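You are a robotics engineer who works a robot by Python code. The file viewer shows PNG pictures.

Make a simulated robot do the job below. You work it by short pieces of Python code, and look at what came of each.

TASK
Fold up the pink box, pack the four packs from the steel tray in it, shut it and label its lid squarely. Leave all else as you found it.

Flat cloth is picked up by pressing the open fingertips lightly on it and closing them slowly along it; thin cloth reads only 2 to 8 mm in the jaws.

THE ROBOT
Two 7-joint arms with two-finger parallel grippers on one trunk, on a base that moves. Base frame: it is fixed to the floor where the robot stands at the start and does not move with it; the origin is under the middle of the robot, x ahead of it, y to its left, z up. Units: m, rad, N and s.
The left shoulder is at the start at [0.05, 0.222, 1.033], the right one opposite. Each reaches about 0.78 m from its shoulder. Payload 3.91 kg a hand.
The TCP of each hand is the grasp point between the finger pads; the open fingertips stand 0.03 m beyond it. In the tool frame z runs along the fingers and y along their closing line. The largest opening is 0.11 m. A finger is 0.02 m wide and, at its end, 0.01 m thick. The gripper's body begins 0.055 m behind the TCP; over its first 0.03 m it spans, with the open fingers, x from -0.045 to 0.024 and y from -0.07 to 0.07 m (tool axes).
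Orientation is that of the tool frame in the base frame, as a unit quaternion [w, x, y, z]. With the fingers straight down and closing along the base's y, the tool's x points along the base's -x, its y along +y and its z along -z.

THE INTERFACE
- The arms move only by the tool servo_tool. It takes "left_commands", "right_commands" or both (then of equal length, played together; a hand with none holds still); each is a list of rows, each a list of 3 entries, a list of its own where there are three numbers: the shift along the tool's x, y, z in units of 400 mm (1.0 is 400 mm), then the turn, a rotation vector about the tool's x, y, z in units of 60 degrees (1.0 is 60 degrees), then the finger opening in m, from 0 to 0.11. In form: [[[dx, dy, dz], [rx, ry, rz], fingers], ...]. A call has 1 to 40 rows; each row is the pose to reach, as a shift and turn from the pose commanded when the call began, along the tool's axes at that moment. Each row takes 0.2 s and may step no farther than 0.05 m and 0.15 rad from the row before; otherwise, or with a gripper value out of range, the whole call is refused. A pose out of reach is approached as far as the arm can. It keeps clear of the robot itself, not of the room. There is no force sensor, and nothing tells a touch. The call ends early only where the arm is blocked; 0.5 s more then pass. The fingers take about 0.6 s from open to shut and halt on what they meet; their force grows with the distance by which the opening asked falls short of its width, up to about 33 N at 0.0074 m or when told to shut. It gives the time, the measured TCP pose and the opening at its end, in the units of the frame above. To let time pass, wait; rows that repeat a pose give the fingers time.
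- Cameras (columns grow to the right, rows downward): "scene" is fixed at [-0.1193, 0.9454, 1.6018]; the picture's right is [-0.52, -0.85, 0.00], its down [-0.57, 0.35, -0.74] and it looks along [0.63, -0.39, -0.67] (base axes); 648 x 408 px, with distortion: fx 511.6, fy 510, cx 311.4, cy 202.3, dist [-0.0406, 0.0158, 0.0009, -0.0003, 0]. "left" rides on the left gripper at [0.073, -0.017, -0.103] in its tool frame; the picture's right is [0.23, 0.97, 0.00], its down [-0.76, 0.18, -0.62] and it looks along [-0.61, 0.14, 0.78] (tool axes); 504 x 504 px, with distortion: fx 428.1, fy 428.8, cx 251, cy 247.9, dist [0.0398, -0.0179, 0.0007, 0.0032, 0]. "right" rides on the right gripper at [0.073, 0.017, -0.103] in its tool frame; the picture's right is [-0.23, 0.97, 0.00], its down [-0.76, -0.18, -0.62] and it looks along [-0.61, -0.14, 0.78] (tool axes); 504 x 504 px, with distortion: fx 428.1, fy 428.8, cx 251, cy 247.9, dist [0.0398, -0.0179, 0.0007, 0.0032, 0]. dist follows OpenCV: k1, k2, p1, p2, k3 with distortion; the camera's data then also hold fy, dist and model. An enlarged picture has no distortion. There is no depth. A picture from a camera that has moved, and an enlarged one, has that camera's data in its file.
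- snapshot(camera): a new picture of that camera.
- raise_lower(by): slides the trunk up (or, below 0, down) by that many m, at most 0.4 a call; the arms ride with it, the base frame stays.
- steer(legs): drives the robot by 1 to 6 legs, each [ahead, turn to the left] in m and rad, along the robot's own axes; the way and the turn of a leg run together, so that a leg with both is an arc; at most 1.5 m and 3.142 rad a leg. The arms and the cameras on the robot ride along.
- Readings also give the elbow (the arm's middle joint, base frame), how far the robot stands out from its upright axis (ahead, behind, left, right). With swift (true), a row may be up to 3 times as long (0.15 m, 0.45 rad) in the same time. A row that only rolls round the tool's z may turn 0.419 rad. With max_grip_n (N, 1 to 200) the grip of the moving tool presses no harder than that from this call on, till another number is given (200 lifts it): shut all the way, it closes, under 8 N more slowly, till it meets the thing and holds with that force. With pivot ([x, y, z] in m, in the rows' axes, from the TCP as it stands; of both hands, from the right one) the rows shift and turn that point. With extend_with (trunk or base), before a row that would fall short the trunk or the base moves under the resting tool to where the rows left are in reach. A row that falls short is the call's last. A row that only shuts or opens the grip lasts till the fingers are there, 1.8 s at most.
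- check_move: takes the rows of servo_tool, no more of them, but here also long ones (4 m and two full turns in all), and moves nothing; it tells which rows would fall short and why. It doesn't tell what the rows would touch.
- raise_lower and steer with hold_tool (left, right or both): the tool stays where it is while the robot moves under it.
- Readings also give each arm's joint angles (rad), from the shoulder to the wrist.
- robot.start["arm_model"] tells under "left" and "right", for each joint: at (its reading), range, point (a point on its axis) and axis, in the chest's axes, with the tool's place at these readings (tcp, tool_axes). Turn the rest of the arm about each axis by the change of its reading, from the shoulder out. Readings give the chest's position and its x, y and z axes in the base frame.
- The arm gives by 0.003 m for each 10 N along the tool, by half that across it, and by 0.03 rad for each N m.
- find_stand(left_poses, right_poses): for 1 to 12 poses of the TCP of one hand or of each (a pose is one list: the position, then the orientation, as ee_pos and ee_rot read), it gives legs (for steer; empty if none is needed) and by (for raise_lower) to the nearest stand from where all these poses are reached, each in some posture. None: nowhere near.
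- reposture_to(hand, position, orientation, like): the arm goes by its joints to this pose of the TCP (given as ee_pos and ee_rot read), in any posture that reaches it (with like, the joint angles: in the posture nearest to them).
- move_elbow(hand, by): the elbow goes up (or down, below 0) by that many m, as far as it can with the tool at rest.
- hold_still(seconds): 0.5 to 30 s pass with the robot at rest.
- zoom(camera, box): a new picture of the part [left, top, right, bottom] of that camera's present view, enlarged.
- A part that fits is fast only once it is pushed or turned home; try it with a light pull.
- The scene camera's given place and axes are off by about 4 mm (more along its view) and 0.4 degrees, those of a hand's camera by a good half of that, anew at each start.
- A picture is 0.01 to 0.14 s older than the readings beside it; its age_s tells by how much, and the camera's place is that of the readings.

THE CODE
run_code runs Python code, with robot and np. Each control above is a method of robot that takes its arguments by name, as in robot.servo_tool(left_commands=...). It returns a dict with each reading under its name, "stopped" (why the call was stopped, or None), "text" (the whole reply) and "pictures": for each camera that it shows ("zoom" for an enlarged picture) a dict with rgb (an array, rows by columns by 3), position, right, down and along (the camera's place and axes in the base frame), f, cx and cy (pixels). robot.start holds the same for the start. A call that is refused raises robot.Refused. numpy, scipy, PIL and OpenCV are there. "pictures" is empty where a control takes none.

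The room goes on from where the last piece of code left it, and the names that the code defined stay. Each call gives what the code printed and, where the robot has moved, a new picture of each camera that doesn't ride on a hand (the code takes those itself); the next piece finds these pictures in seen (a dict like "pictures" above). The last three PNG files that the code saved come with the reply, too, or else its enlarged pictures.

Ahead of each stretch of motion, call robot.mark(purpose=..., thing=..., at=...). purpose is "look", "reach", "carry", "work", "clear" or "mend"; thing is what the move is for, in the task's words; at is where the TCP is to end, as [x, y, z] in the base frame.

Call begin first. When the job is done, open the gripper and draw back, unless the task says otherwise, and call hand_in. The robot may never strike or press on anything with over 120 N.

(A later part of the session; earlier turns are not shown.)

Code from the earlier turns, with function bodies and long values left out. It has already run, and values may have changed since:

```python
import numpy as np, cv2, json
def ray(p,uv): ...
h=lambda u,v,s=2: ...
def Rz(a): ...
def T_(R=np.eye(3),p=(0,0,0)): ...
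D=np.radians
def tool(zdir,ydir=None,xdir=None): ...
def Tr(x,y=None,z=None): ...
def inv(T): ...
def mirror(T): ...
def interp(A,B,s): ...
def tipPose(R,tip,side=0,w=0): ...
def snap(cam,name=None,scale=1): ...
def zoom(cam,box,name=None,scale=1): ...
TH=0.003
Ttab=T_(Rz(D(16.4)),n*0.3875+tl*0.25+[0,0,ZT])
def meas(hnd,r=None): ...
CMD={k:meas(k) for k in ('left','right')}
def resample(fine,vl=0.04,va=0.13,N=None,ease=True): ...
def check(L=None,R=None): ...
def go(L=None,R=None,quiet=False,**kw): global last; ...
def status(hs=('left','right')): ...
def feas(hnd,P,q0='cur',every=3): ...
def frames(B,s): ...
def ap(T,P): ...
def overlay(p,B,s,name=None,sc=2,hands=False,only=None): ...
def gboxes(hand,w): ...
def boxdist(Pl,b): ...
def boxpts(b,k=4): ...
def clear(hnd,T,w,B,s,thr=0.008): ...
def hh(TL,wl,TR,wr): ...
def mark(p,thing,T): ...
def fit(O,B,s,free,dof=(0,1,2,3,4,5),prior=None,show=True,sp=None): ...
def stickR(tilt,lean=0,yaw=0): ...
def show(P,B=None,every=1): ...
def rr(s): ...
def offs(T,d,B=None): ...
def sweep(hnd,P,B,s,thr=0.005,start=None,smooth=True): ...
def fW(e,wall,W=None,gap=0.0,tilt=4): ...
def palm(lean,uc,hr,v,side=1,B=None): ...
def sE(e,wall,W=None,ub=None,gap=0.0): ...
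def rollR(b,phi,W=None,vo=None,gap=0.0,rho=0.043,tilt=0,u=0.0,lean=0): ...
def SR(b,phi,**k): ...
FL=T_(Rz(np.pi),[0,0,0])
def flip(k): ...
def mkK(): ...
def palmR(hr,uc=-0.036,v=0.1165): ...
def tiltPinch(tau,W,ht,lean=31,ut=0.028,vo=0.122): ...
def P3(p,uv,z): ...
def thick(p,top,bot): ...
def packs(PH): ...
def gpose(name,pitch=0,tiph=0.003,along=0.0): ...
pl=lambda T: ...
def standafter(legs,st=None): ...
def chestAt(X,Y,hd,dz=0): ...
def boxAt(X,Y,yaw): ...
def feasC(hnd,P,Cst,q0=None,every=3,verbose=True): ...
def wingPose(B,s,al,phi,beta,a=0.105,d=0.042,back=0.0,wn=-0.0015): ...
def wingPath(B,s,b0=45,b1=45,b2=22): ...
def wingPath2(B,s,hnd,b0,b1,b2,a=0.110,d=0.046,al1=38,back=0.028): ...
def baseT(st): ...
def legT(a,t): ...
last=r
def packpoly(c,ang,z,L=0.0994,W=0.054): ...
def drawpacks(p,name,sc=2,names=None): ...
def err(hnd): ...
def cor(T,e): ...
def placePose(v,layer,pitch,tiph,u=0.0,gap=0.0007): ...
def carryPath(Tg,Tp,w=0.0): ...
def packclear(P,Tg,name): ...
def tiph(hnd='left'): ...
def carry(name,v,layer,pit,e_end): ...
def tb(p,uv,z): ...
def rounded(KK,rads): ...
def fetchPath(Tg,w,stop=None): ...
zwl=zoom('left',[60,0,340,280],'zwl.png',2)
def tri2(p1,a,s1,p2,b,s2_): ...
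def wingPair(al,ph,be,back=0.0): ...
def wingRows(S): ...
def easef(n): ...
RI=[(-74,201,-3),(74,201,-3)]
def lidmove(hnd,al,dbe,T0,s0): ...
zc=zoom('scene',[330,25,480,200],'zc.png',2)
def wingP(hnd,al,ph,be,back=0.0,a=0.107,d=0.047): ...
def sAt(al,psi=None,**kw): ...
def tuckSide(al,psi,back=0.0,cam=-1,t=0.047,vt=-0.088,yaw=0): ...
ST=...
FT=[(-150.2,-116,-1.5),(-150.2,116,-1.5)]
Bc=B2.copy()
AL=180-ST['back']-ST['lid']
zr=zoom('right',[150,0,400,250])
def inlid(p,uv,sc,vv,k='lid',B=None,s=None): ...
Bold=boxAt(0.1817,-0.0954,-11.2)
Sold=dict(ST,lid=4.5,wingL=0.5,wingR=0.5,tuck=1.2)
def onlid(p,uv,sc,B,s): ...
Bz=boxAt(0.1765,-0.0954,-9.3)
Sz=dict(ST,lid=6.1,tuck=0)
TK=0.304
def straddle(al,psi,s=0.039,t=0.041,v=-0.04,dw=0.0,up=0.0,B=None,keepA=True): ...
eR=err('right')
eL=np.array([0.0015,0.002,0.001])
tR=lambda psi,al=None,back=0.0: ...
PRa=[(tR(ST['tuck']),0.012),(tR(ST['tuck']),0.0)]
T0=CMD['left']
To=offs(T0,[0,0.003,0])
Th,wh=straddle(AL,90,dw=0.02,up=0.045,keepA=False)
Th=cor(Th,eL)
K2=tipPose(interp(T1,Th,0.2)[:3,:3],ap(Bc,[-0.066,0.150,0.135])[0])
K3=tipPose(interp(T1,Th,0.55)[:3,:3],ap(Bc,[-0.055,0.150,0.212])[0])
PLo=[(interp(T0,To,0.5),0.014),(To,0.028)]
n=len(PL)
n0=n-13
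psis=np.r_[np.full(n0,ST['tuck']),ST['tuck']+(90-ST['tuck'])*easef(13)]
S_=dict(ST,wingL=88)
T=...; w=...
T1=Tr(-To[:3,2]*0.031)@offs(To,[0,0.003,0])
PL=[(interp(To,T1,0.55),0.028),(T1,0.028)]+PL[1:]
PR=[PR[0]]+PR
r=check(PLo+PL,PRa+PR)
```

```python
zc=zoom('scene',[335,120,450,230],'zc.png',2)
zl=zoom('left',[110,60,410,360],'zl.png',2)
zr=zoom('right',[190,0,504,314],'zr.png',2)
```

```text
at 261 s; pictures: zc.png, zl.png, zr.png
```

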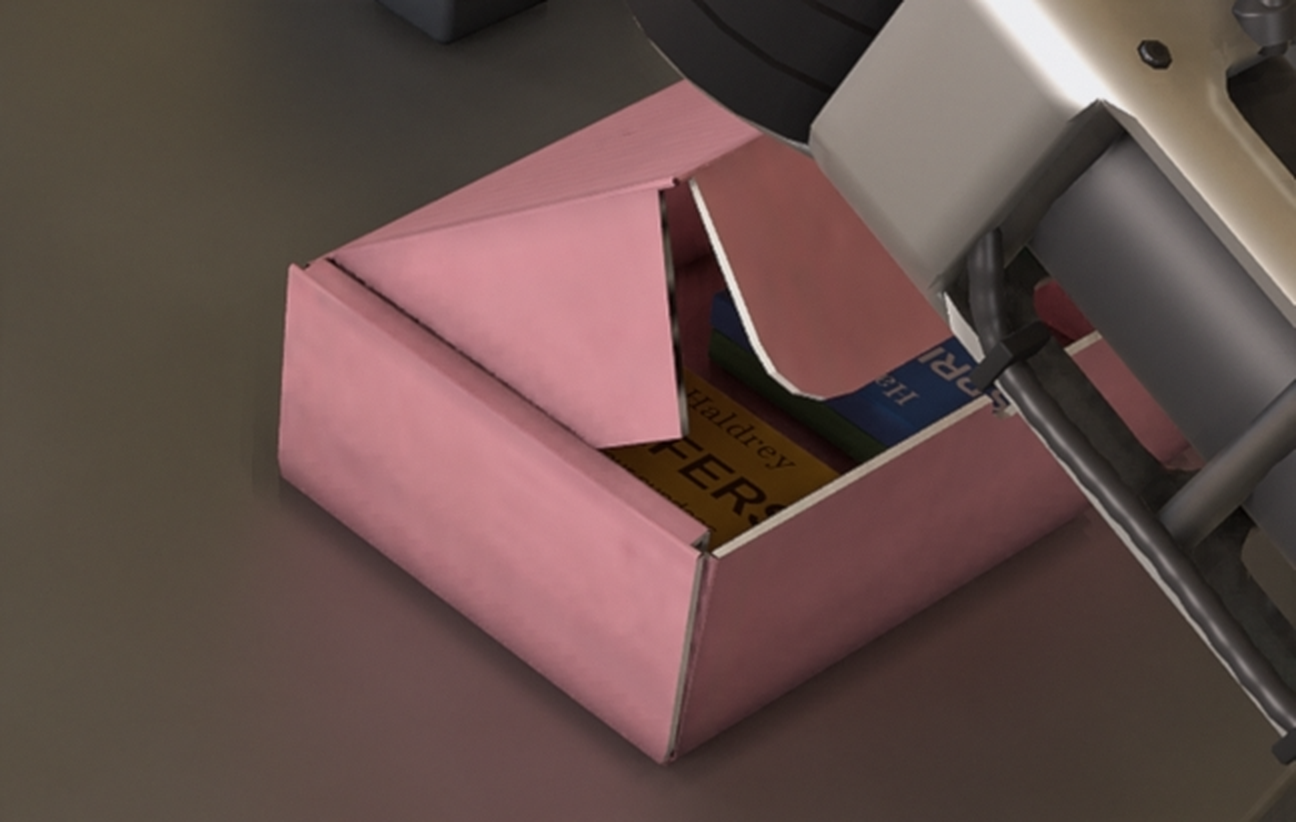

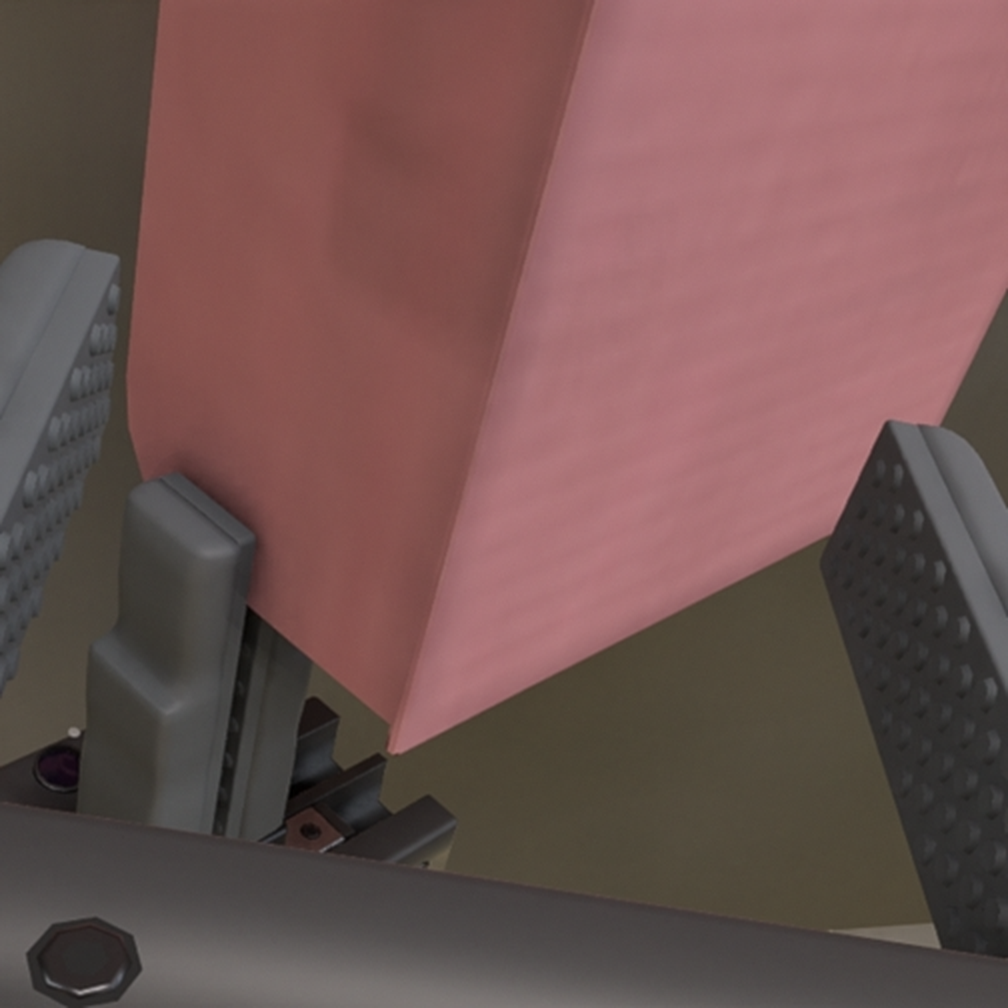

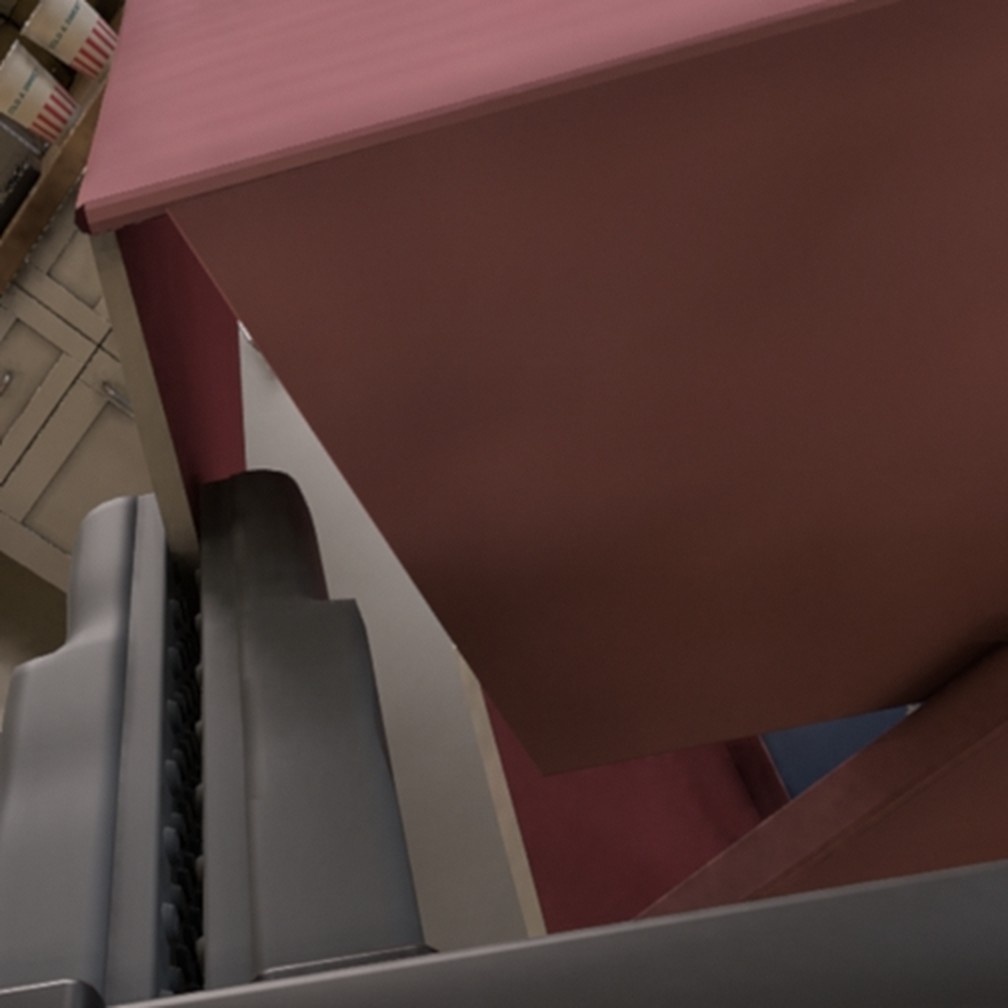

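```python
def obs(tk):
    CR=[(tk+1.0,-100,-2.6),(tk+1.0,100,-2.6)]; TE=[(368.5,-84,-3),(368.5,84,-3)]
    return [(zc,2,'outerL',(78.5,193,-3),(292,265)),(zc,2,'outerL',(-78.5,193,-1.5),(705,553)),(zc,2,'outerL',(-78.5,120,-3),(668,764)),(zc,2,'outerL',(78.5,120,-3),(281,473)),
    (zc,2,'front',FT,(760,529)),(zc,2,'front',FT,(1085,343)),(zc,2,'wingL',(272,172,-3),(682,438)),(zc,2,'wingL',(294,109,-3),(659,192)),(zc,2,'lid',(tk,108,-1.5),(677,181)),(zc,2,'tuck',TE,(880,378)),
    (zl,2,'lid',CR,(590,0)),(zl,2,'lid',(tk,-108,-2.6),(398,750)),(zl,2,'lid',[(160,-109,-2.5),(290,-109,-2.5)],(825,537)),(zl,2,'tuck',TE,(160,0)),(zl,2,'tuck',TE,(127,380)),
    (zr,2,'lid',(tk,-108,-1.5),(86,218)),(zr,2,'wingR',(294,109,-3),(168,212)),(zr,2,'wingR',(272,172,-3),(547,775)),(zr,2,'front',FT,(472,690)),(zr,2,'front',FT,(535,935)),(zr,2,'rimR',RI,(638,915)),(zr,2,'rimR',RI,(1005,645)),
    (zr,2,'tuck',[(300,-104,-1.5),(350,-104,-1.5)],(106,240)),(zr,2,'tuck',[(300,-104,-1.5),(350,-104,-1.5)],(180,540))]
for tk in (299,300.5,302):
    TK=tk/1000; print('TK',tk)
    B2,s2=fit(obs(tk),Bc,ST,['lid','wingL','wingR','tuck','front'],show=(tk==300.5))
    print('   R tip in tuck frame',(ap(inv(frames(B2,s2)['tuck'])@meas('right'),[0,0,0.03])[0]*1000).round(1))
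```

```text
TK 299
box in table frame mm [180.1 -97.1   7.6] rot deg [-0.3 -0.2 -9.7] {'lid': np.float64(54.5), 'wingL': np.float64(88.4), 'wingR': np.float64(90.9), 'tuck': np.float64(90.5), 'front': np.float64(88.4)}
   R tip in tuck frame [342.6 -88.9  -3.3]
TK 300.5
  outerL [ 78.5 193.   -3. ] 1.0
  outerL [-78.5 193.   -1.5] 1.2
  outerL [-78.5 120.   -3. ] 1.5
  outerL [ 78.5 120.   -3. ] 1.1
  front [-150.2 -116.    -1.5 -150.2  116.    -1.5] 0.3
  front [-150.2 -116.    -1.5 -150.2  116.    -1.5] 1.3
  wingL [272. 172.  -3.] 0.8
  wingL [294. 109.  -3.] 1.0
  lid [300.5 108.   -1.5] 0.3
  tuck [368.5 -84.   -3.  368.5  84.   -3. ] 0.2
  lid [ 301.5 -100.    -2.6  301.5  100.    -2.6] 0.9
  lid [ 300.5 -108.    -2.6] 3.3
  lid [ 160.  -109.    -2.5  290.  -109.    -2.5] 3.8
  tuck [368.5 -84.   -3.  368.5  84.   -3. ] 0.3
  tuck [368.5 -84.   -3.  368.5  84.   -3. ] 0.3
  lid [ 300.5 -108.    -1.5] 0.2
  wingR [294. 109.  -3.] 0.4
  wingR [272. 172.  -3.] 0.8
  front [-150.2 -116.    -1.5 -150.2  116.    -1.5] 0.6
  front [-150.2 -116.    -1.5 -150.2  116.    -1.5] 0.6
  rimR [-74. 201.  -3.  74. 201.  -3.] 0.3
  rimR [-74. 201.  -3.  74. 201.  -3.] 0.1
  tuck [ 300.  -104.    -1.5  350.  -104.    -1.5] 0.3
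  tuck [ 300.  -104.    -1.5  350.  -104.    -1.5] 1.5
box in table frame mm [180.4 -97.5   7.3] rot deg [-0.4 -0.  -9.6] {'lid': np.float64(54.6), 'wingL': np.float64(88.8), 'wingR': np.float64(91.0), 'tuck': np.float64(90.0), 'front': np.float64(88.0)}
   R tip in tuck frame [344.2 -88.8  -2.2]
TK 302
box in table frame mm [180.8 -97.8   7. ] rot deg [-0.4  0.2 -9.6] {'lid': np.float64(54.8), 'wingL': np.float64(89.2), 'wingR': np.float64(91.3), 'tuck': np.float64(89.7), 'front': np.float64(87.6)}
   R tip in tuck frame [345.8 -88.7  -1.2]
at 261 s; pictures: none, as the robot has not moved
```

```python
TK=0.301
B2,s2=fit(obs(301),Bc,ST,['lid','wingL','wingR','tuck','front'],show=False)
Bflat=Bc.copy(); Bc=B2.copy(); ST.update({k:s2[k] for k in ('lid','wingL','wingR','tuck','front')}); AL=180-ST['back']-ST['lid']
CAMOFF={'left':[0.073,-0.017,-0.103],'right':[0.073,0.017,-0.103]}
def settled(hnd):
    z=robot.snapshot(camera=hnd)['pictures'][hnd]; M=meas(hnd)
    return Tr(np.array(z['position'])-ap(M,CAMOFF[hnd])[0])@M
print('settle',(settled('left')[:3,3]-meas('left')[:3,3])*1000,(settled('right')[:3,3]-meas('right')[:3,3])*1000)
eL=settled('left')[:3,3]-CMD['left'][:3,3]; print(eL*1000,AL)
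VS=-0.04
Ts_,ws=straddle(AL,ST['tuck'],v=VS,up=-0.001); Tm,wm=straddle(AL,ST['tuck'],v=VS,dw=0.004,up=0.008,keepA=False)
P=[(interp(CMD['left'],cor(Tm,eL),0.55),0.066),(cor(Tm,eL),ws),(cor(Ts_,eL),ws)]
show(P); print(clear('left',Ts_,ws,Bc,ST,0.01),hh(Ts_,ws,meas('right'),0.003))
mark('reach','lid of the pink box',Ts_); go(P); status(['right'])
a=snap('left'); b=snap('right')
overlay(a,Bc,ST,'l.png',2,only=['lid','tuck']); overlay(b,Bc,ST,'r.png',2,only=['lid','tuck'],hands=True)
```

```text
box in table frame mm [180.6 -97.6   7.2] rot deg [-0.4  0.  -9.6] {'lid': np.float64(54.7), 'wingL': np.float64(88.9), 'wingR': np.float64(91.1), 'tuck': np.float64(89.9), 'front': np.float64(87.9)}
settle [ 0.4719 -0.6134  0.2652] [-0.3782  0.0971  1.1296]
[ 1.7694  3.3788 -1.1846] 36.30281129930768
0 [-46. -42. 162.] z [ 0.15  0.   -0.99] x [-0.  1.  0.] w 0.066
1 [-43. -43. 145.] z [ 0.17  0.   -0.98] x [-0.  1. -0.] w 0.059
2 [-42. -43. 136.] z [ 0.17  0.   -0.98] x [-0.  1. -0.] w 0.059
['tip+1/lid 0', 'tip-1/tuck 1'] 0.038748915200116744
left t=262.1 err mm (table axes) [ 2.3  2.3 -1.8] rot deg [-0.3  0.2 -0.2] w 0.061 q [ 1.93  0.13 -1.67  1.41  1.77 -1.52 -0.28] chest z 1.1424
right t=262.1 err mm (table axes) [0.8 0.2 0.8] rot deg [0.1 0.3 0.1] w 0.0016 q [ 0.94  0.94 -1.08  1.67 -0.35  0.98 -0.89] chest z 1.1424
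at 262 s; pictures: scene, l.png, r.png
```

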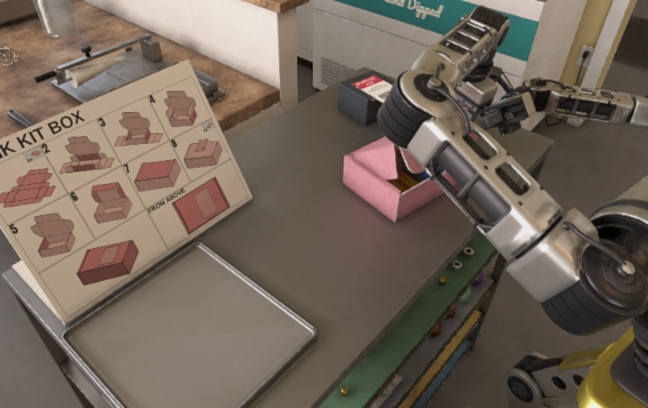

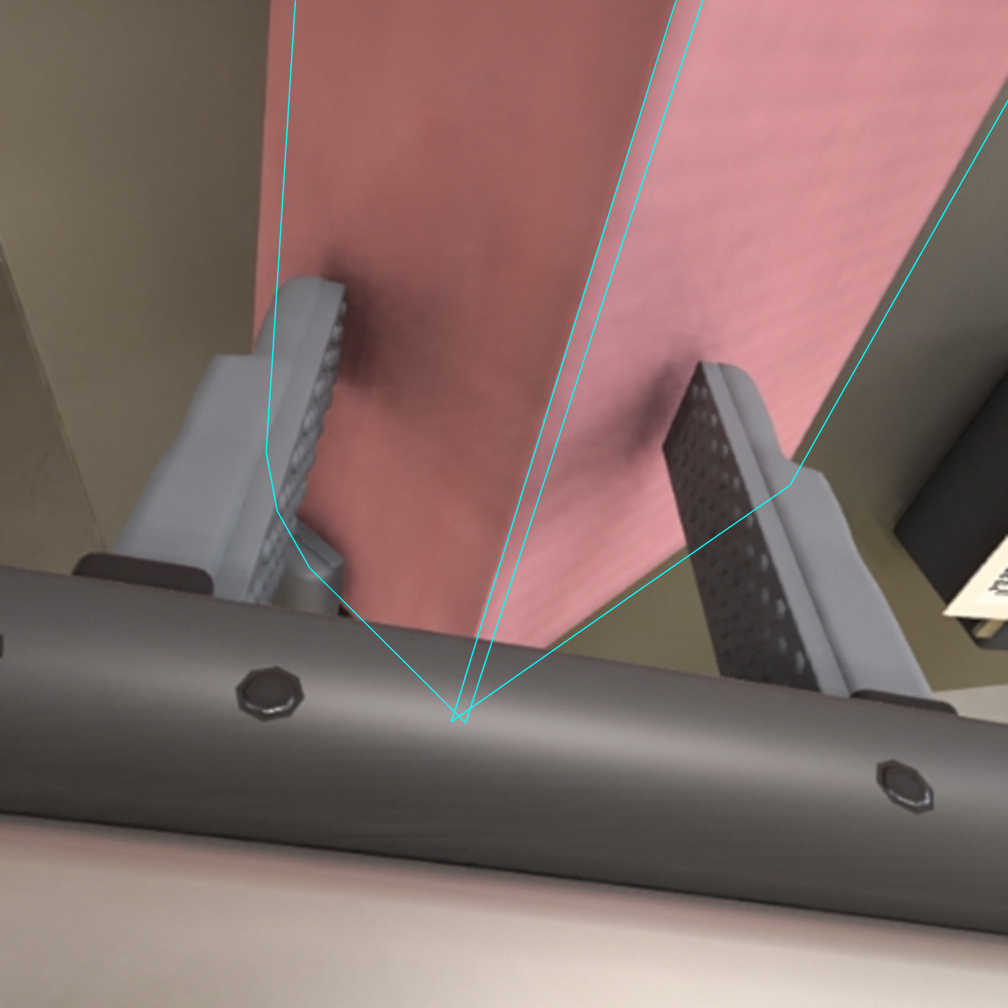

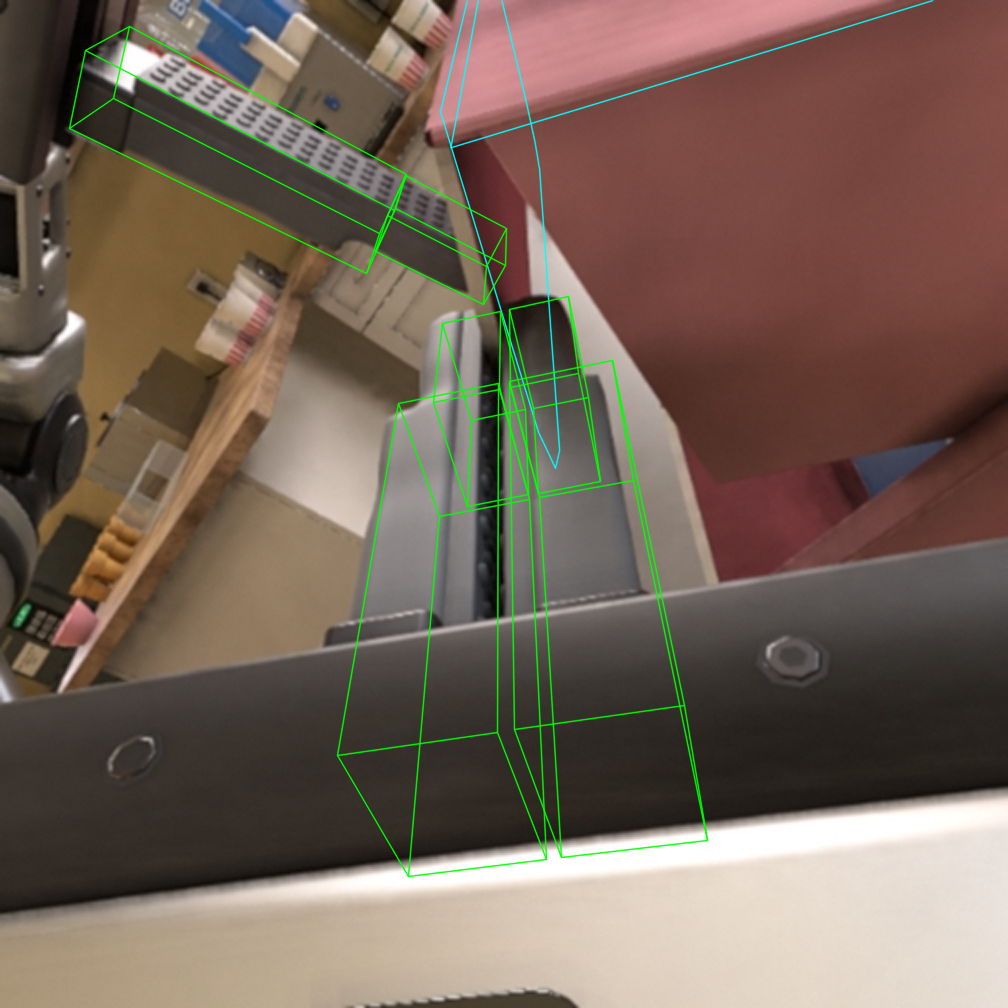

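```python
TLab=Ttab@T_(Rz(D(-11.2)),[0.3335,-0.2561,0.0776])
def dispclear(hnd,T,w,label=True):
    out={}
    for b_ in gboxes(hnd,w):
        Pq=ap(inv(TLab)@T,boxpts(b_,8))
        for nm,bx in (('body',('d',(0.028,0.165),(-0.062,0.062),(-0.08,-0.001))),('bar',('d',(0.021,0.032),(-0.052,0.052),(-0.005,0.0)))+((),))[:2] if False else [('body',('d',(0.028,0.165),(-0.062,0.062),(-0.08,-0.001))),('bar',('d',(0.021,0.032),(-0.052,0.052),(-0.005,0.0)))]+([('label',('d',(0,0.115),(-0.038,0.038),(-0.001,0.001)))] if label else []):
            d=boxdist(Pq,bx)
            if d<0.03: out[b_[0]+'/'+nm]=round(d*1000)
    return out
def stopPose(gap,B=None,v=-0.058,hh_=0.048,back=0.0):
    B=Bc if B is None else B; z=np.array([0,np.cos(D(30)),-np.sin(D(30))])
    return B@tipPose(tool(z,xdir=[1,0,0]),np.array([0.0795+0.0105+gap,v,hh_])-z*back)
eR=np.array([0.0,0.001,0.001])
T0=CMD['right']; T1=Tr(-T0[:3,2]*0.04)@T0
Tst=cor(stopPose(0.006),eR); Tpre=cor(stopPose(0.012,back=0.088),eR)
PR=[(T0,0.009)]+resample(rounded([(T0,0.009),(T1,0.009),(Tpre,0.009),(Tst,0.009)],(0.012,0.025)),vl=0.035,va=0.135)
show(PR); print(sweep('right',PR[1:],Bc,ST,0.012,start=PR[0])); print([dispclear('right',T,w) for T,w in PR[-5:]])
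print(min(hh(meas('left'),0.061,T,w) for T,w in PR)); check(None,PR)
```

```text
0 [-70. -89. 126.] z [-0.01  1.    0.01] x [ 0.63 -0.    0.78] w 0.009
1 [ -70. -106.  126.] z [-0.01  1.    0.01] x [ 0.63 -0.    0.78] w 0.009
2 [ -58. -129.  123.] z [ 0.01  1.   -0.03] x [0.67 0.01 0.74] w 0.009
3 [ -35. -129.  119.] z [ 0.03  1.   -0.09] x [0.75 0.04 0.66] w 0.009
4 [ -13. -130.  114.] z [ 0.05  0.99 -0.16] x [0.82 0.05 0.57] w 0.009
5 [   9. -131.  110.] z [ 0.06  0.97 -0.23] x [0.88 0.06 0.47] w 0.009
6 [  31. -132.  105.] z [ 0.06  0.95 -0.29] x [0.93 0.06 0.37] w 0.009
7 [  52. -133.  101.] z [ 0.05  0.93 -0.36] x [0.96 0.05 0.26] w 0.009
8 [  74. -134.   97.] z [ 0.03  0.91 -0.42] x [0.99 0.03 0.15] w 0.009
9 [  94. -130.   90.] z [ 0.01  0.88 -0.48] x [1.   0.01 0.04] w 0.009
10 [  99. -103.   72.] z [-0.    0.87 -0.5 ] x [ 1. -0. -0.] w 0.009
11 [ 97. -74.  55.] z [-0.    0.87 -0.5 ] x [ 1. -0. -0.] w 0.009
12 [ 96. -59.  47.] z [-0.    0.87 -0.5 ] x [ 1. -0. -0.] w 0.009
{'tip+1/tuck': (2.0, 0), 'tip-1/tuck': (2.0, 0), 'tip+1/wingR': (0.0, 0), 'tip+1/outerR': (7.0, 9), 'tip+1/rimR': (11.0, 9), 'tip+1/back': (7.0, 11), 'tip+1/ebR': (8.0, 9), 'tip-1/back': (6.0, 11), 'tip+1/lid': (8.0, 9), 'tip-1/lid': (6.0, 11), 'tip-1/wingR': (11.0, 9), 'tip+1/innerR': (12.0, 9), 'fing+1/back': (5.0, 11), 'fing-1/back': (5.0, 11), 'fing+1/lid': (6.0, 11), 'fing-1/lid': (5.0, 11), 'fing+1/wingR': (8.0, 11), 'fing-1/wingR': (9.0, 11), 'fing+1/ebR': (5.0, 11), 'fing+1/outerR': (5.0, 11), 'fing+1/rimR': (9.0, 11), 'fing+1/innerR': (9.0, 11)}
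[{}, {}, {}, {'cam/body': 22, 'cam/bar': 27}, {'cam/body': 13, 'cam/bar': 11, 'cam/label': 21}]
0.03842695461527027
every row is in reach
at 262 s; pictures: scene
```

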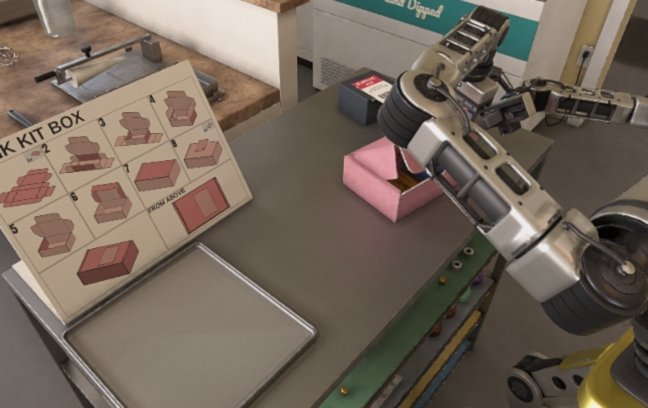

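```python
T1=Tr(-T0[:3,2]*0.045)@T0
mark('clear','tuck flap of the lid',T1); go(None,[(T0,0.0075),(interp(T0,T1,0.5),0.0075),(T1,0.0075)]); status(['left'])
a=snap('left'); b=snap('right')
overlay(a,Bc,ST,'l.png',2,only=['lid','tuck']); overlay(b,Bc,ST,'r.png',2,only=['lid','tuck','wingR','front','rimR'])
zc=zoom('scene',[335,120,450,230]); overlay(zc,Bc,ST,'zc.png',2,only=['lid','tuck','wingL','front','outerL'])
```

```text
right t=263.9 err mm (table axes) [-0.   1.5  2.4] rot deg [-0.1 -0.5  0.1] w 0.0076 q [ 0.92  1.01 -1.03  1.61 -0.32  1.1  -0.93] chest z 1.1424
left t=263.9 err mm (table axes) [ 1.   2.6 -1. ] rot deg [-0.2  0.4 -0.2] w 0.0593 q [ 1.93  0.13 -1.67  1.41  1.78 -1.53 -0.27] chest z 1.1424
at 264 s; pictures: scene, l.png, r.png, zc.png
```

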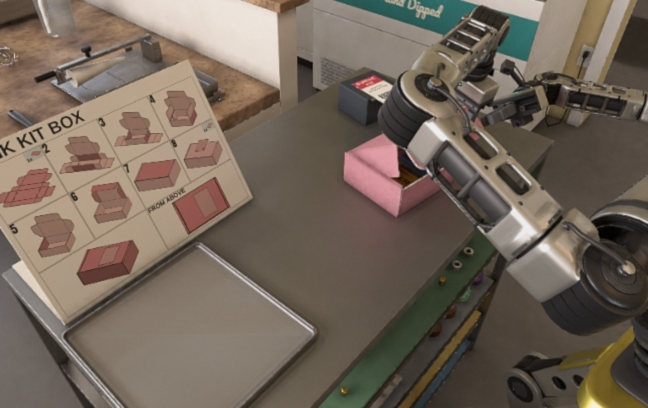

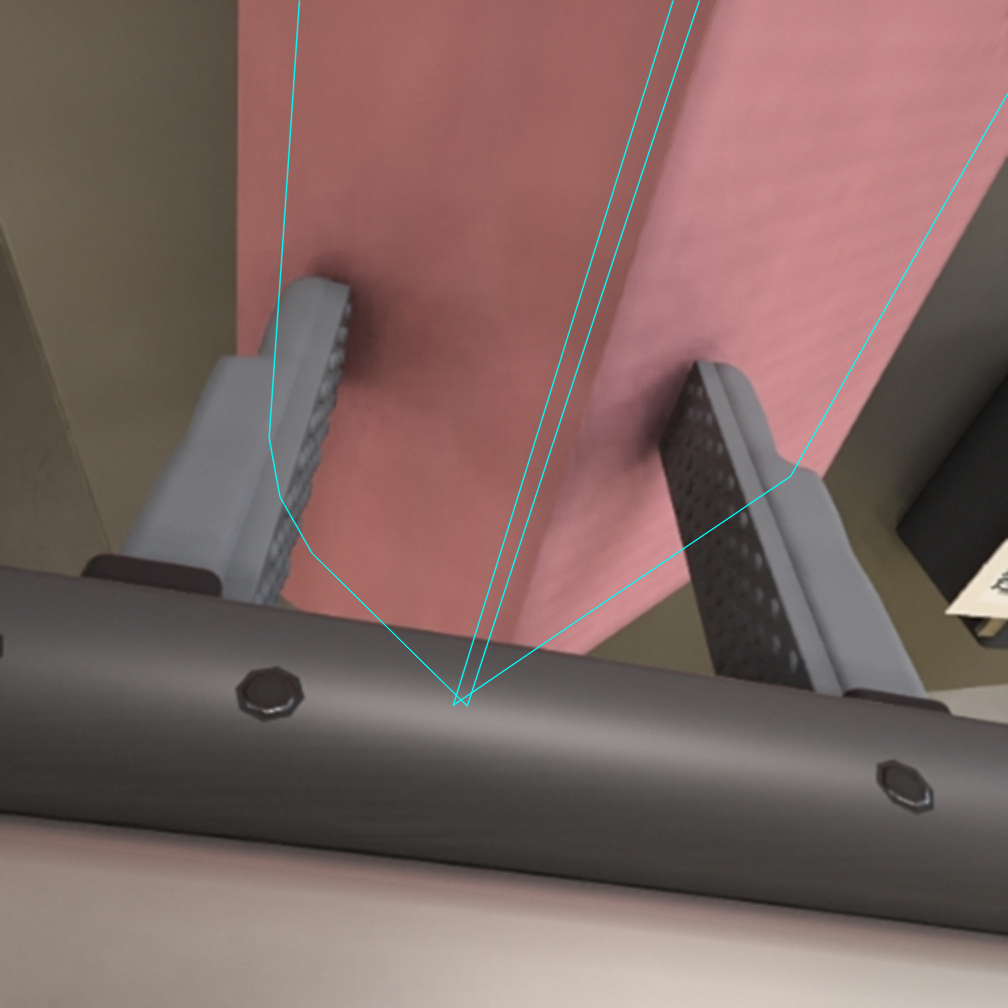

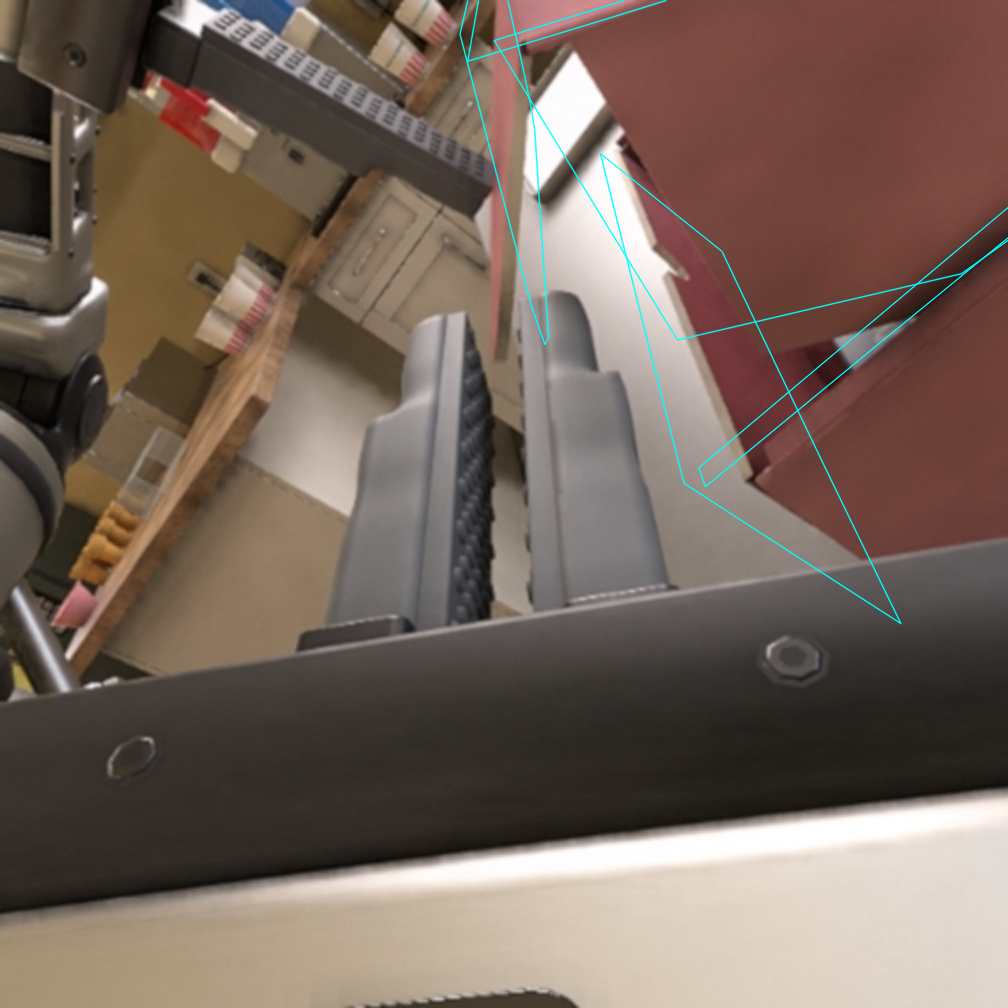

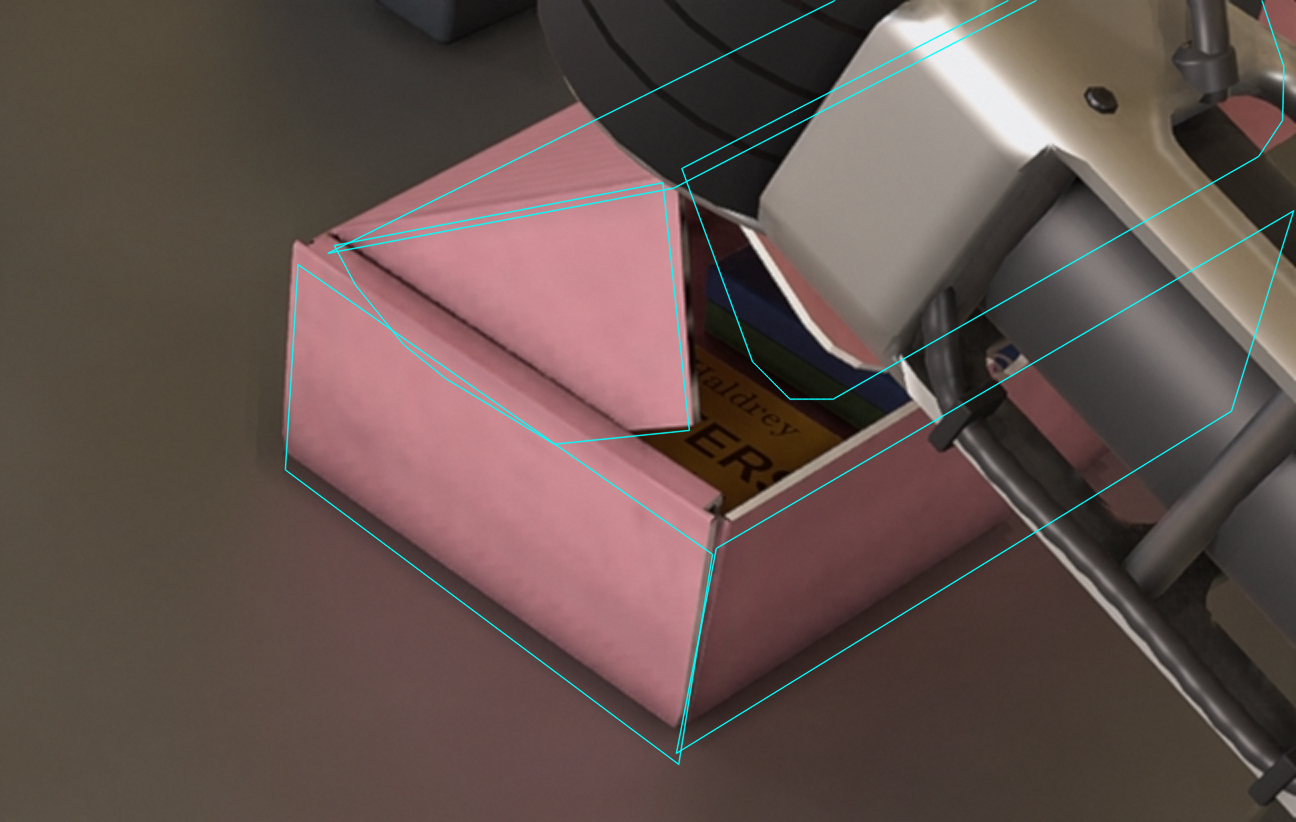

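```python
tk=301; CR=[(tk+1.0,-100,-2.6),(tk+1.0,100,-2.6)]; TE=[(368.5,-84,-3),(368.5,84,-3)]; SEL=[(300,104,-1.5),(350,104,-1.5)]; SER=[(300,-104,-1.5),(350,-104,-1.5)]
O=[(zc,2,'outerL',(78.5,193,-3),(297,241)),(zc,2,'outerL',(-78.5,193,-1.5),(716,517)),(zc,2,'outerL',(-78.5,120,-3),(681,727)),(zc,2,'outerL',(78.5,120,-3),(286,448)),
   (zc,2,'front',FT,(760,499)),(zc,2,'front',FT,(900,413)),(zc,2,'wingL',(272,172,-3),(692,424)),(zc,2,'wingL',(294,109,-3),(679,190)),(zc,2,'tuck',SEL,(752,238)),(zc,2,'tuck',SEL,(825,340)),
   (b,2,'wingR',(272,172,-3),(762,363)),(b,2,'wingR',(294,109,-3),(570,40)),(b,2,'front',(-150.2,-116,-1.5),(749,480)),(b,2,'front',FT,(630,190)),(b,2,'rimR',RI,(757,452)),(b,2,'rimR',RI,(915,320)),
   (b,2,'tuck',SER,(522,70)),(b,2,'tuck',SER,(508,290)),
   (a,2,'lid',CR,(718,0)),(a,2,'lid',CR,(515,640)),(a,2,'tuck',TE,(239,0)),(a,2,'tuck',TE,(238,350))]
B2,s2=fit(O,Bc,ST,['lid','wingL','wingR','tuck','front'],sp=[.03,.03,.02,.1,.1,.1]); X=inv(Bc)@B2; print(X[:3,3]*1000, 180-s2['back']-s2['lid'])
def fingerEdges(B,s):
    F=frames(B,s); M=meas('left'); w=last['left_grip_width']
    for k,sg in (('lid',1),('tuck',-1)):
        print(k,(ap(inv(F[k])@M,[[-0.01,sg*w/2,0.03],[0.01,sg*w/2,0.03]])*1000-[301,0,-3]).round(1).tolist())
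fingerEdges(B2,s2)
```

```text
outerL [ 78.5 193.   -3. ] 0.3
  outerL [-78.5 193.   -1.5] 1.5
  outerL [-78.5 120.   -3. ] 1.2
  outerL [ 78.5 120.   -3. ] 0.6
  front [-150.2 -116.    -1.5 -150.2  116.    -1.5] 0.3
  front [-150.2 -116.    -1.5 -150.2  116.    -1.5] 0.4
  wingL [272. 172.  -3.] 0.6
  wingL [294. 109.  -3.] 1.8
  tuck [300.  104.   -1.5 350.  104.   -1.5] 0.1
  tuck [300.  104.   -1.5 350.  104.   -1.5] 1.9
  wingR [272. 172.  -3.] 2.2
  wingR [294. 109.  -3.] 0.6
  front [-150.2 -116.    -1.5] 1.5
  front [-150.2 -116.    -1.5 -150.2  116.    -1.5] 0.5
  rimR [-74. 201.  -3.  74. 201.  -3.] 0.1
  rimR [-74. 201.  -3.  74. 201.  -3.] 0.3
  tuck [ 300.  -104.    -1.5  350.  -104.    -1.5] 0.2
  tuck [ 300.  -104.    -1.5  350.  -104.    -1.5] 0.5
  lid [ 302.  -100.    -2.6  302.   100.    -2.6] 0.5
  lid [ 302.  -100.    -2.6  302.   100.    -2.6] 0.6
  tuck [368.5 -84.   -3.  368.5  84.   -3. ] 0.6
  tuck [368.5 -84.   -3.  368.5  84.   -3. ] 0.8
box in table frame mm [ 190.2 -112.2    6.6] rot deg [-0.6 -0.  -8.2] {'lid': np.float64(57.4), 'wingL': np.float64(88.5), 'wingR': np.float64(89.9), 'tuck': np.float64(70.0), 'front': np.float64(87.8)}
[ 11.9805 -12.6972  -0.677 ] 33.55096512051344
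lid [[-26.6, -37.8, 1.7], [-27.1, -17.8, 1.4]]
tuck [[44.0, -36.1, -0.2], [43.5, -16.1, 0.1]]
at 264 s; pictures: none, as the robot has not moved
```

```python
Bc=Ttab@T_(Rz(D(-8.2)),[0.1902,-0.1122,0.0064]); ST.update({k:s2[k] for k in ('lid','wingL','wingR','tuck','front')}); AL=180-ST['back']-ST['lid']
fingerEdges(Bc,ST)
def stopPose(gap,roll=38,v=-0.050,hh_=0.046,back=0.0,w=0.0075):
    z=np.array([0,np.cos(D(30)),-np.sin(D(30))]); up=np.cross([1,0,0],z); 
    R=tool(z,xdir=np.cos(D(roll))*np.array([1,0,0])+np.sin(D(roll))*up); T=tipPose(R,np.array([0.09,v,hh_]))
    Pq=np.vstack([ap(T,boxpts(b_,12)) for b_ in gboxes('right',w)[:4]]); Pq=Pq[(Pq[:,2]<0.073)&(Pq[:,1]>-0.12)]
    return Bc@Tr(-z*back)@Tr([0.0792+gap-Pq[:,0].min(),0,0])@T
eR=np.array([0.0,0.001,0.0015])
T0=CMD['right']
Tst=cor(stopPose(0.001),eR); Tn=cor(stopPose(0.007,back=0.012),eR); Tpre=cor(stopPose(0.012,back=0.10),eR)
K1=tipPose(interp(T0,Tpre,0.2)[:3,:3],ap(Bc,[-0.045,-0.142,0.122])[0])
PR=resample(rounded([(T0,0.0075),(K1,0.0075),(Tpre,0.0075),(Tn,0.0075)],(0.02,0.025)),vl=0.038,va=0.135)+[(Tst,0.0075)]
show(PR); print(sweep('right',PR,Bc,ST,0.012)); print([dispclear('right',T,w) for T,w in PR[-5:]])
print(min(hh(meas('left'),0.061,T,w) for T,w in PR)); check(None,PR)
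```

```text
lid [[-26.2, -36.3, 1.3], [-26.8, -16.3, 1.1]]
tuck [[43.7, -34.7, -0.7], [43.4, -14.7, -0.2]]
0 [ -70. -127.  125.] z [ 0.02  1.   -0.04] x [0.64 0.02 0.77] w 0.007
1 [ -37. -141.  121.] z [ 0.03  0.99 -0.13] x [0.67 0.08 0.74] w 0.007
2 [  -2. -140.  114.] z [ 0.03  0.98 -0.22] x [0.7  0.14 0.7 ] w 0.007
3 [  33. -139.  108.] z [ 0.02  0.95 -0.31] x [0.73 0.2  0.66] w 0.007
4 [  68. -138.  102.] z [ 0.01  0.92 -0.4 ] x [0.76 0.25 0.61] w 0.007
5 [ 101. -135.   94.] z [ 0.    0.88 -0.48] x [0.78 0.3  0.55] w 0.007
6 [ 109. -107.   77.] z [-0.    0.87 -0.5 ] x [0.79 0.31 0.53] w 0.007
7 [107. -77.  59.] z [-0.    0.87 -0.5 ] x [0.79 0.31 0.53] w 0.007
8 [106. -61.  51.] z [-0.    0.87 -0.5 ] x [0.79 0.31 0.53] w 0.007
9 [100. -51.  45.] z [-0.    0.87 -0.5 ] x [0.79 0.31 0.53] w 0.007
{'tip-1/back': (5.0, 9), 'fing-1/back': (1.0, 9), 'tip-1/lid': (10.0, 8), 'fing-1/lid': (1.0, 9), 'fing-1/wingR': (8.0, 9), 'fing-1/ebR': (12.0, 9), 'fing-1/outerR': (11.0, 9), 'rail/outerR': (11.0, 9), 'rail/rimR': (11.0, 9)}
[{}, {}, {'rail/body': 24, 'rail/bar': 17, 'rail/label': 7, 'body/body': 28, 'body/bar': 25, 'body/label': 29}, {'rail/body': 25, 'rail/bar': 18, 'rail/label': 2, 'body/body': 26, 'body/bar': 19, 'body/label': 12}, {'rail/bar': 24, 'rail/label': 4, 'body/bar': 25, 'body/label': 4}]
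0.09207188321979436
right hand would fall short: row 6, 7, 8, 9, 10 (row 6: the arm is stretched; short by 0.018 m and 0.052 rad; the last pose is in reach with the trunk moved by -0.05 m; with extend_with the robot looks for a place from which the rows are in reach)
at 264 s; pictures: scene
```

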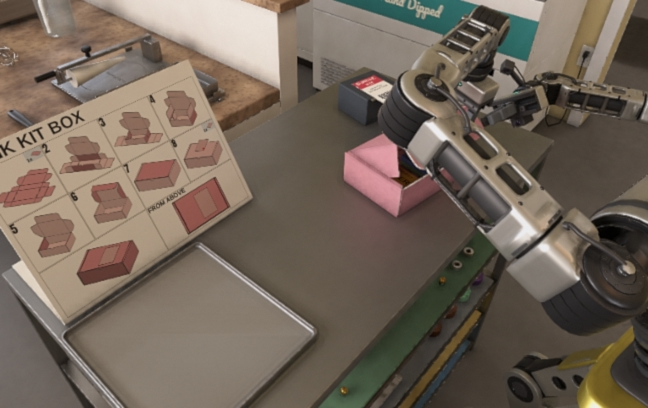

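```python
WS=0.056
def stopPose(gap,B=None,lean=6,tilt=12,v=-0.030,hh_=0.056,back=0.0,w=WS):
    B=Bc if B is None else B
    T=mirror(tipPose(stickR(tilt,lean),np.array([0.09,-v,hh_])))@FL
    Pq=np.vstack([ap(T,boxpts(b_,24)) for b_ in gboxes('right',w)[:4]]); Pq=Pq[(Pq[:,2]<0.0735)]
    return B@Tr(-T[:3,2]*back)@Tr([0.0792+gap-Pq[:,0].min(),0,0])@T
T0=CMD['right']
Tst=cor(stopPose(0.001),eR); Tn=cor(stopPose(0.008,back=0.008),eR); Tpre=cor(stopPose(0.012,back=0.045),eR)
K1=tipPose(interp(T0,Tpre,0.3)[:3,:3],ap(Bc,[-0.035,-0.15,0.135])[0])
K2=tipPose(interp(T0,Tpre,0.72)[:3,:3],ap(Bc,[0.06,-0.11,0.135])[0])
PR=resample(rounded([(T0,0.0075),(K1,0.012),(K2,0.04),(Tpre,WS),(Tn,WS)],(0.03,0.04,0.02)),vl=0.038,va=0.135)+[(Tst,WS)]
show(PR); print(sweep('right',PR,Bc,ST,0.016)); print([dispclear('right',T,w) for T,w in PR[-5:]])
print(min(hh(meas('left'),0.061,T,w) for T,w in PR)); check(None,PR); _=feas('right',PR)
for al,psi,s_,t_ in ((AL,70,0.0265,0.0435),(AL,107,0.031,0.041),(21,107,0.031,0.041)):
    T,w=straddle(al,psi,s_,t_,v=-0.026,up=-0.001); print(al,psi,'lean %.1f w %.4f'%(np.degrees(np.arcsin((inv(Bc)@T)[0,2])),w),clear('left',T,w,Bc,sAt(al,psi),0.012),'hands',hh(T,w,Tst,WS))
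print('now lean',np.degrees(np.arcsin((inv(Bc)@meas('left'))[0,2])))
```

```text
0 [ -78. -122.  128.] z [ 0.05  1.   -0.05] x [0.65 0.01 0.76] w 0.008
1 [ -64. -131.  130.] z [ 0.09  0.98 -0.15] x [0.69 0.05 0.72] w 0.009
2 [ -50. -138.  132.] z [ 0.13  0.96 -0.26] x [0.73 0.08 0.68] w 0.011
3 [ -35. -142.  134.] z [ 0.17  0.92 -0.36] x [0.77 0.1  0.63] w 0.013
4 [ -18. -141.  134.] z [ 0.19  0.87 -0.46] x [0.81 0.12 0.57] w 0.017
5 [   0. -135.  134.] z [ 0.21  0.81 -0.55] x [0.85 0.13 0.51] w 0.022
6 [  19. -127.  134.] z [ 0.22  0.74 -0.64] x [0.88 0.13 0.45] w 0.028
7 [  37. -119.  134.] z [ 0.22  0.66 -0.72] x [0.91 0.13 0.39] w 0.033
8 [  54. -108.  131.] z [ 0.21  0.57 -0.8 ] x [0.94 0.11 0.32] w 0.038
9 [ 68. -93. 125.] z [ 0.19  0.47 -0.86] x [0.96 0.09 0.26] w 0.043
10 [ 81. -74. 116.] z [ 0.16  0.38 -0.91] x [0.98 0.06 0.2 ] w 0.048
11 [ 92. -54. 105.] z [ 0.13  0.28 -0.95] x [0.99 0.03 0.14] w 0.053
12 [ 99. -36.  80.] z [ 0.1   0.21 -0.97] x [0.99 0.   0.1 ] w 0.056
13 [ 99. -33.  62.] z [ 0.1   0.21 -0.97] x [0.99 0.   0.1 ] w 0.056
14 [ 93. -31.  55.] z [ 0.1   0.21 -0.97] x [0.99 0.   0.1 ] w 0.056
{'tip+1/tuck': (15.0, 0), 'tip-1/tuck': (15.0, 0), 'tip-1/lid': (1.0, 14), 'tip-1/wingR': (13.0, 6), 'tip+1/lid': (2.0, 14), 'tip+1/back': (2.0, 14), 'tip-1/back': (1.0, 14), 'fing+1/back': (0.0, 14), 'fing+1/lid': (0.0, 14), 'fing-1/back': (9.0, 14), 'fing-1/lid': (8.0, 14)}
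[{}, {}, {}, {}, {}]
0.03600706763058003
every row is in reach
        0 [ 0.92  1.02 -1.    1.61 -0.39  1.09 -0.83] mg 0.91 jump 0.00 elb [ 0.19  0.47 -0.09]
        3 [ 1.15  1.02 -1.06  1.58 -0.73  1.07 -0.34] mg 0.93 jump 0.17 elb [ 0.21  0.47 -0.06]
        6 [ 1.42  0.82 -1.22  1.44 -1.09  1.16  0.12] mg 0.84 jump 0.17 elb [ 0.26  0.43 -0.02]
        9 [ 1.64  0.5  -1.41  1.12 -1.29  1.33  0.4 ] mg 0.68 jump 0.13 elb [0.32 0.35 0.02]
       12 [ 1.66  0.01 -1.53  0.54 -1.42  1.48  0.46] mg 0.41 jump 0.22 elb [0.35 0.21 0.03]
       14 [ 1.62  0.05 -1.54  0.64 -1.44  1.43  0.52] mg 0.45 jump 0.09 elb [0.35 0.22 0.01]
33.55096512051344 70 lean 10.8 w 0.0599 ['tip+1/lid 0', 'tip-1/tuck 1'] hands 0.037524802149378214
33.55096512051344 107 lean 30.0 w 0.0459 ['tip+1/lid 0', 'fing+1/lid 11', 'tip-1/tuck 1'] hands 0.04984975147389246
21 107 lean 42.6 w 0.0459 ['tip-1/front 8', 'tip+1/lid 0', 'fing+1/lid 11', 'tip-1/tuck 1'] hands 0.06629224448165838
now lean 9.610209916063232
at 264 s; pictures: scene
```

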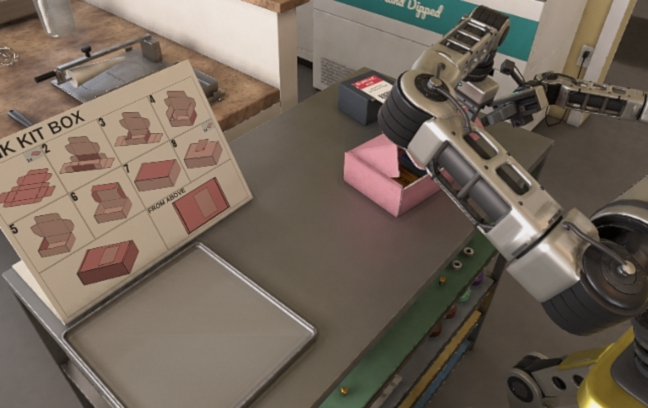

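```python
mark('reach','back wall of the pink box',Tst); go(None,PR); status(['left'])
a=snap('left'); b=snap('right')
overlay(a,Bc,ST,'l.png',2,only=['lid','tuck']); overlay(b,Bc,ST,'r.png',2,only=['lid','back','outerR'])
zc=zoom('scene',[335,120,450,230]); overlay(zc,Bc,ST,'zc.png',2,only=['lid','tuck','wingL','front','outerL'])
```

```text
right t=267.5 err mm (table axes) [-1.1  2.5  2.6] rot deg [-0.2 -0.1 -0.2] w 0.0556 q [ 1.68  0.04 -1.72  0.65 -1.26  1.37  0.52] chest z 1.144
left t=267.5 err mm (table axes) [ 1.7  3.  -1.5] rot deg [-0.1  0.5 -0.2] w 0.0594 q [ 1.93  0.13 -1.67  1.41  1.78 -1.53 -0.28] chest z 1.144
at 267 s; pictures: scene, l.png, r.png, zc.png
```

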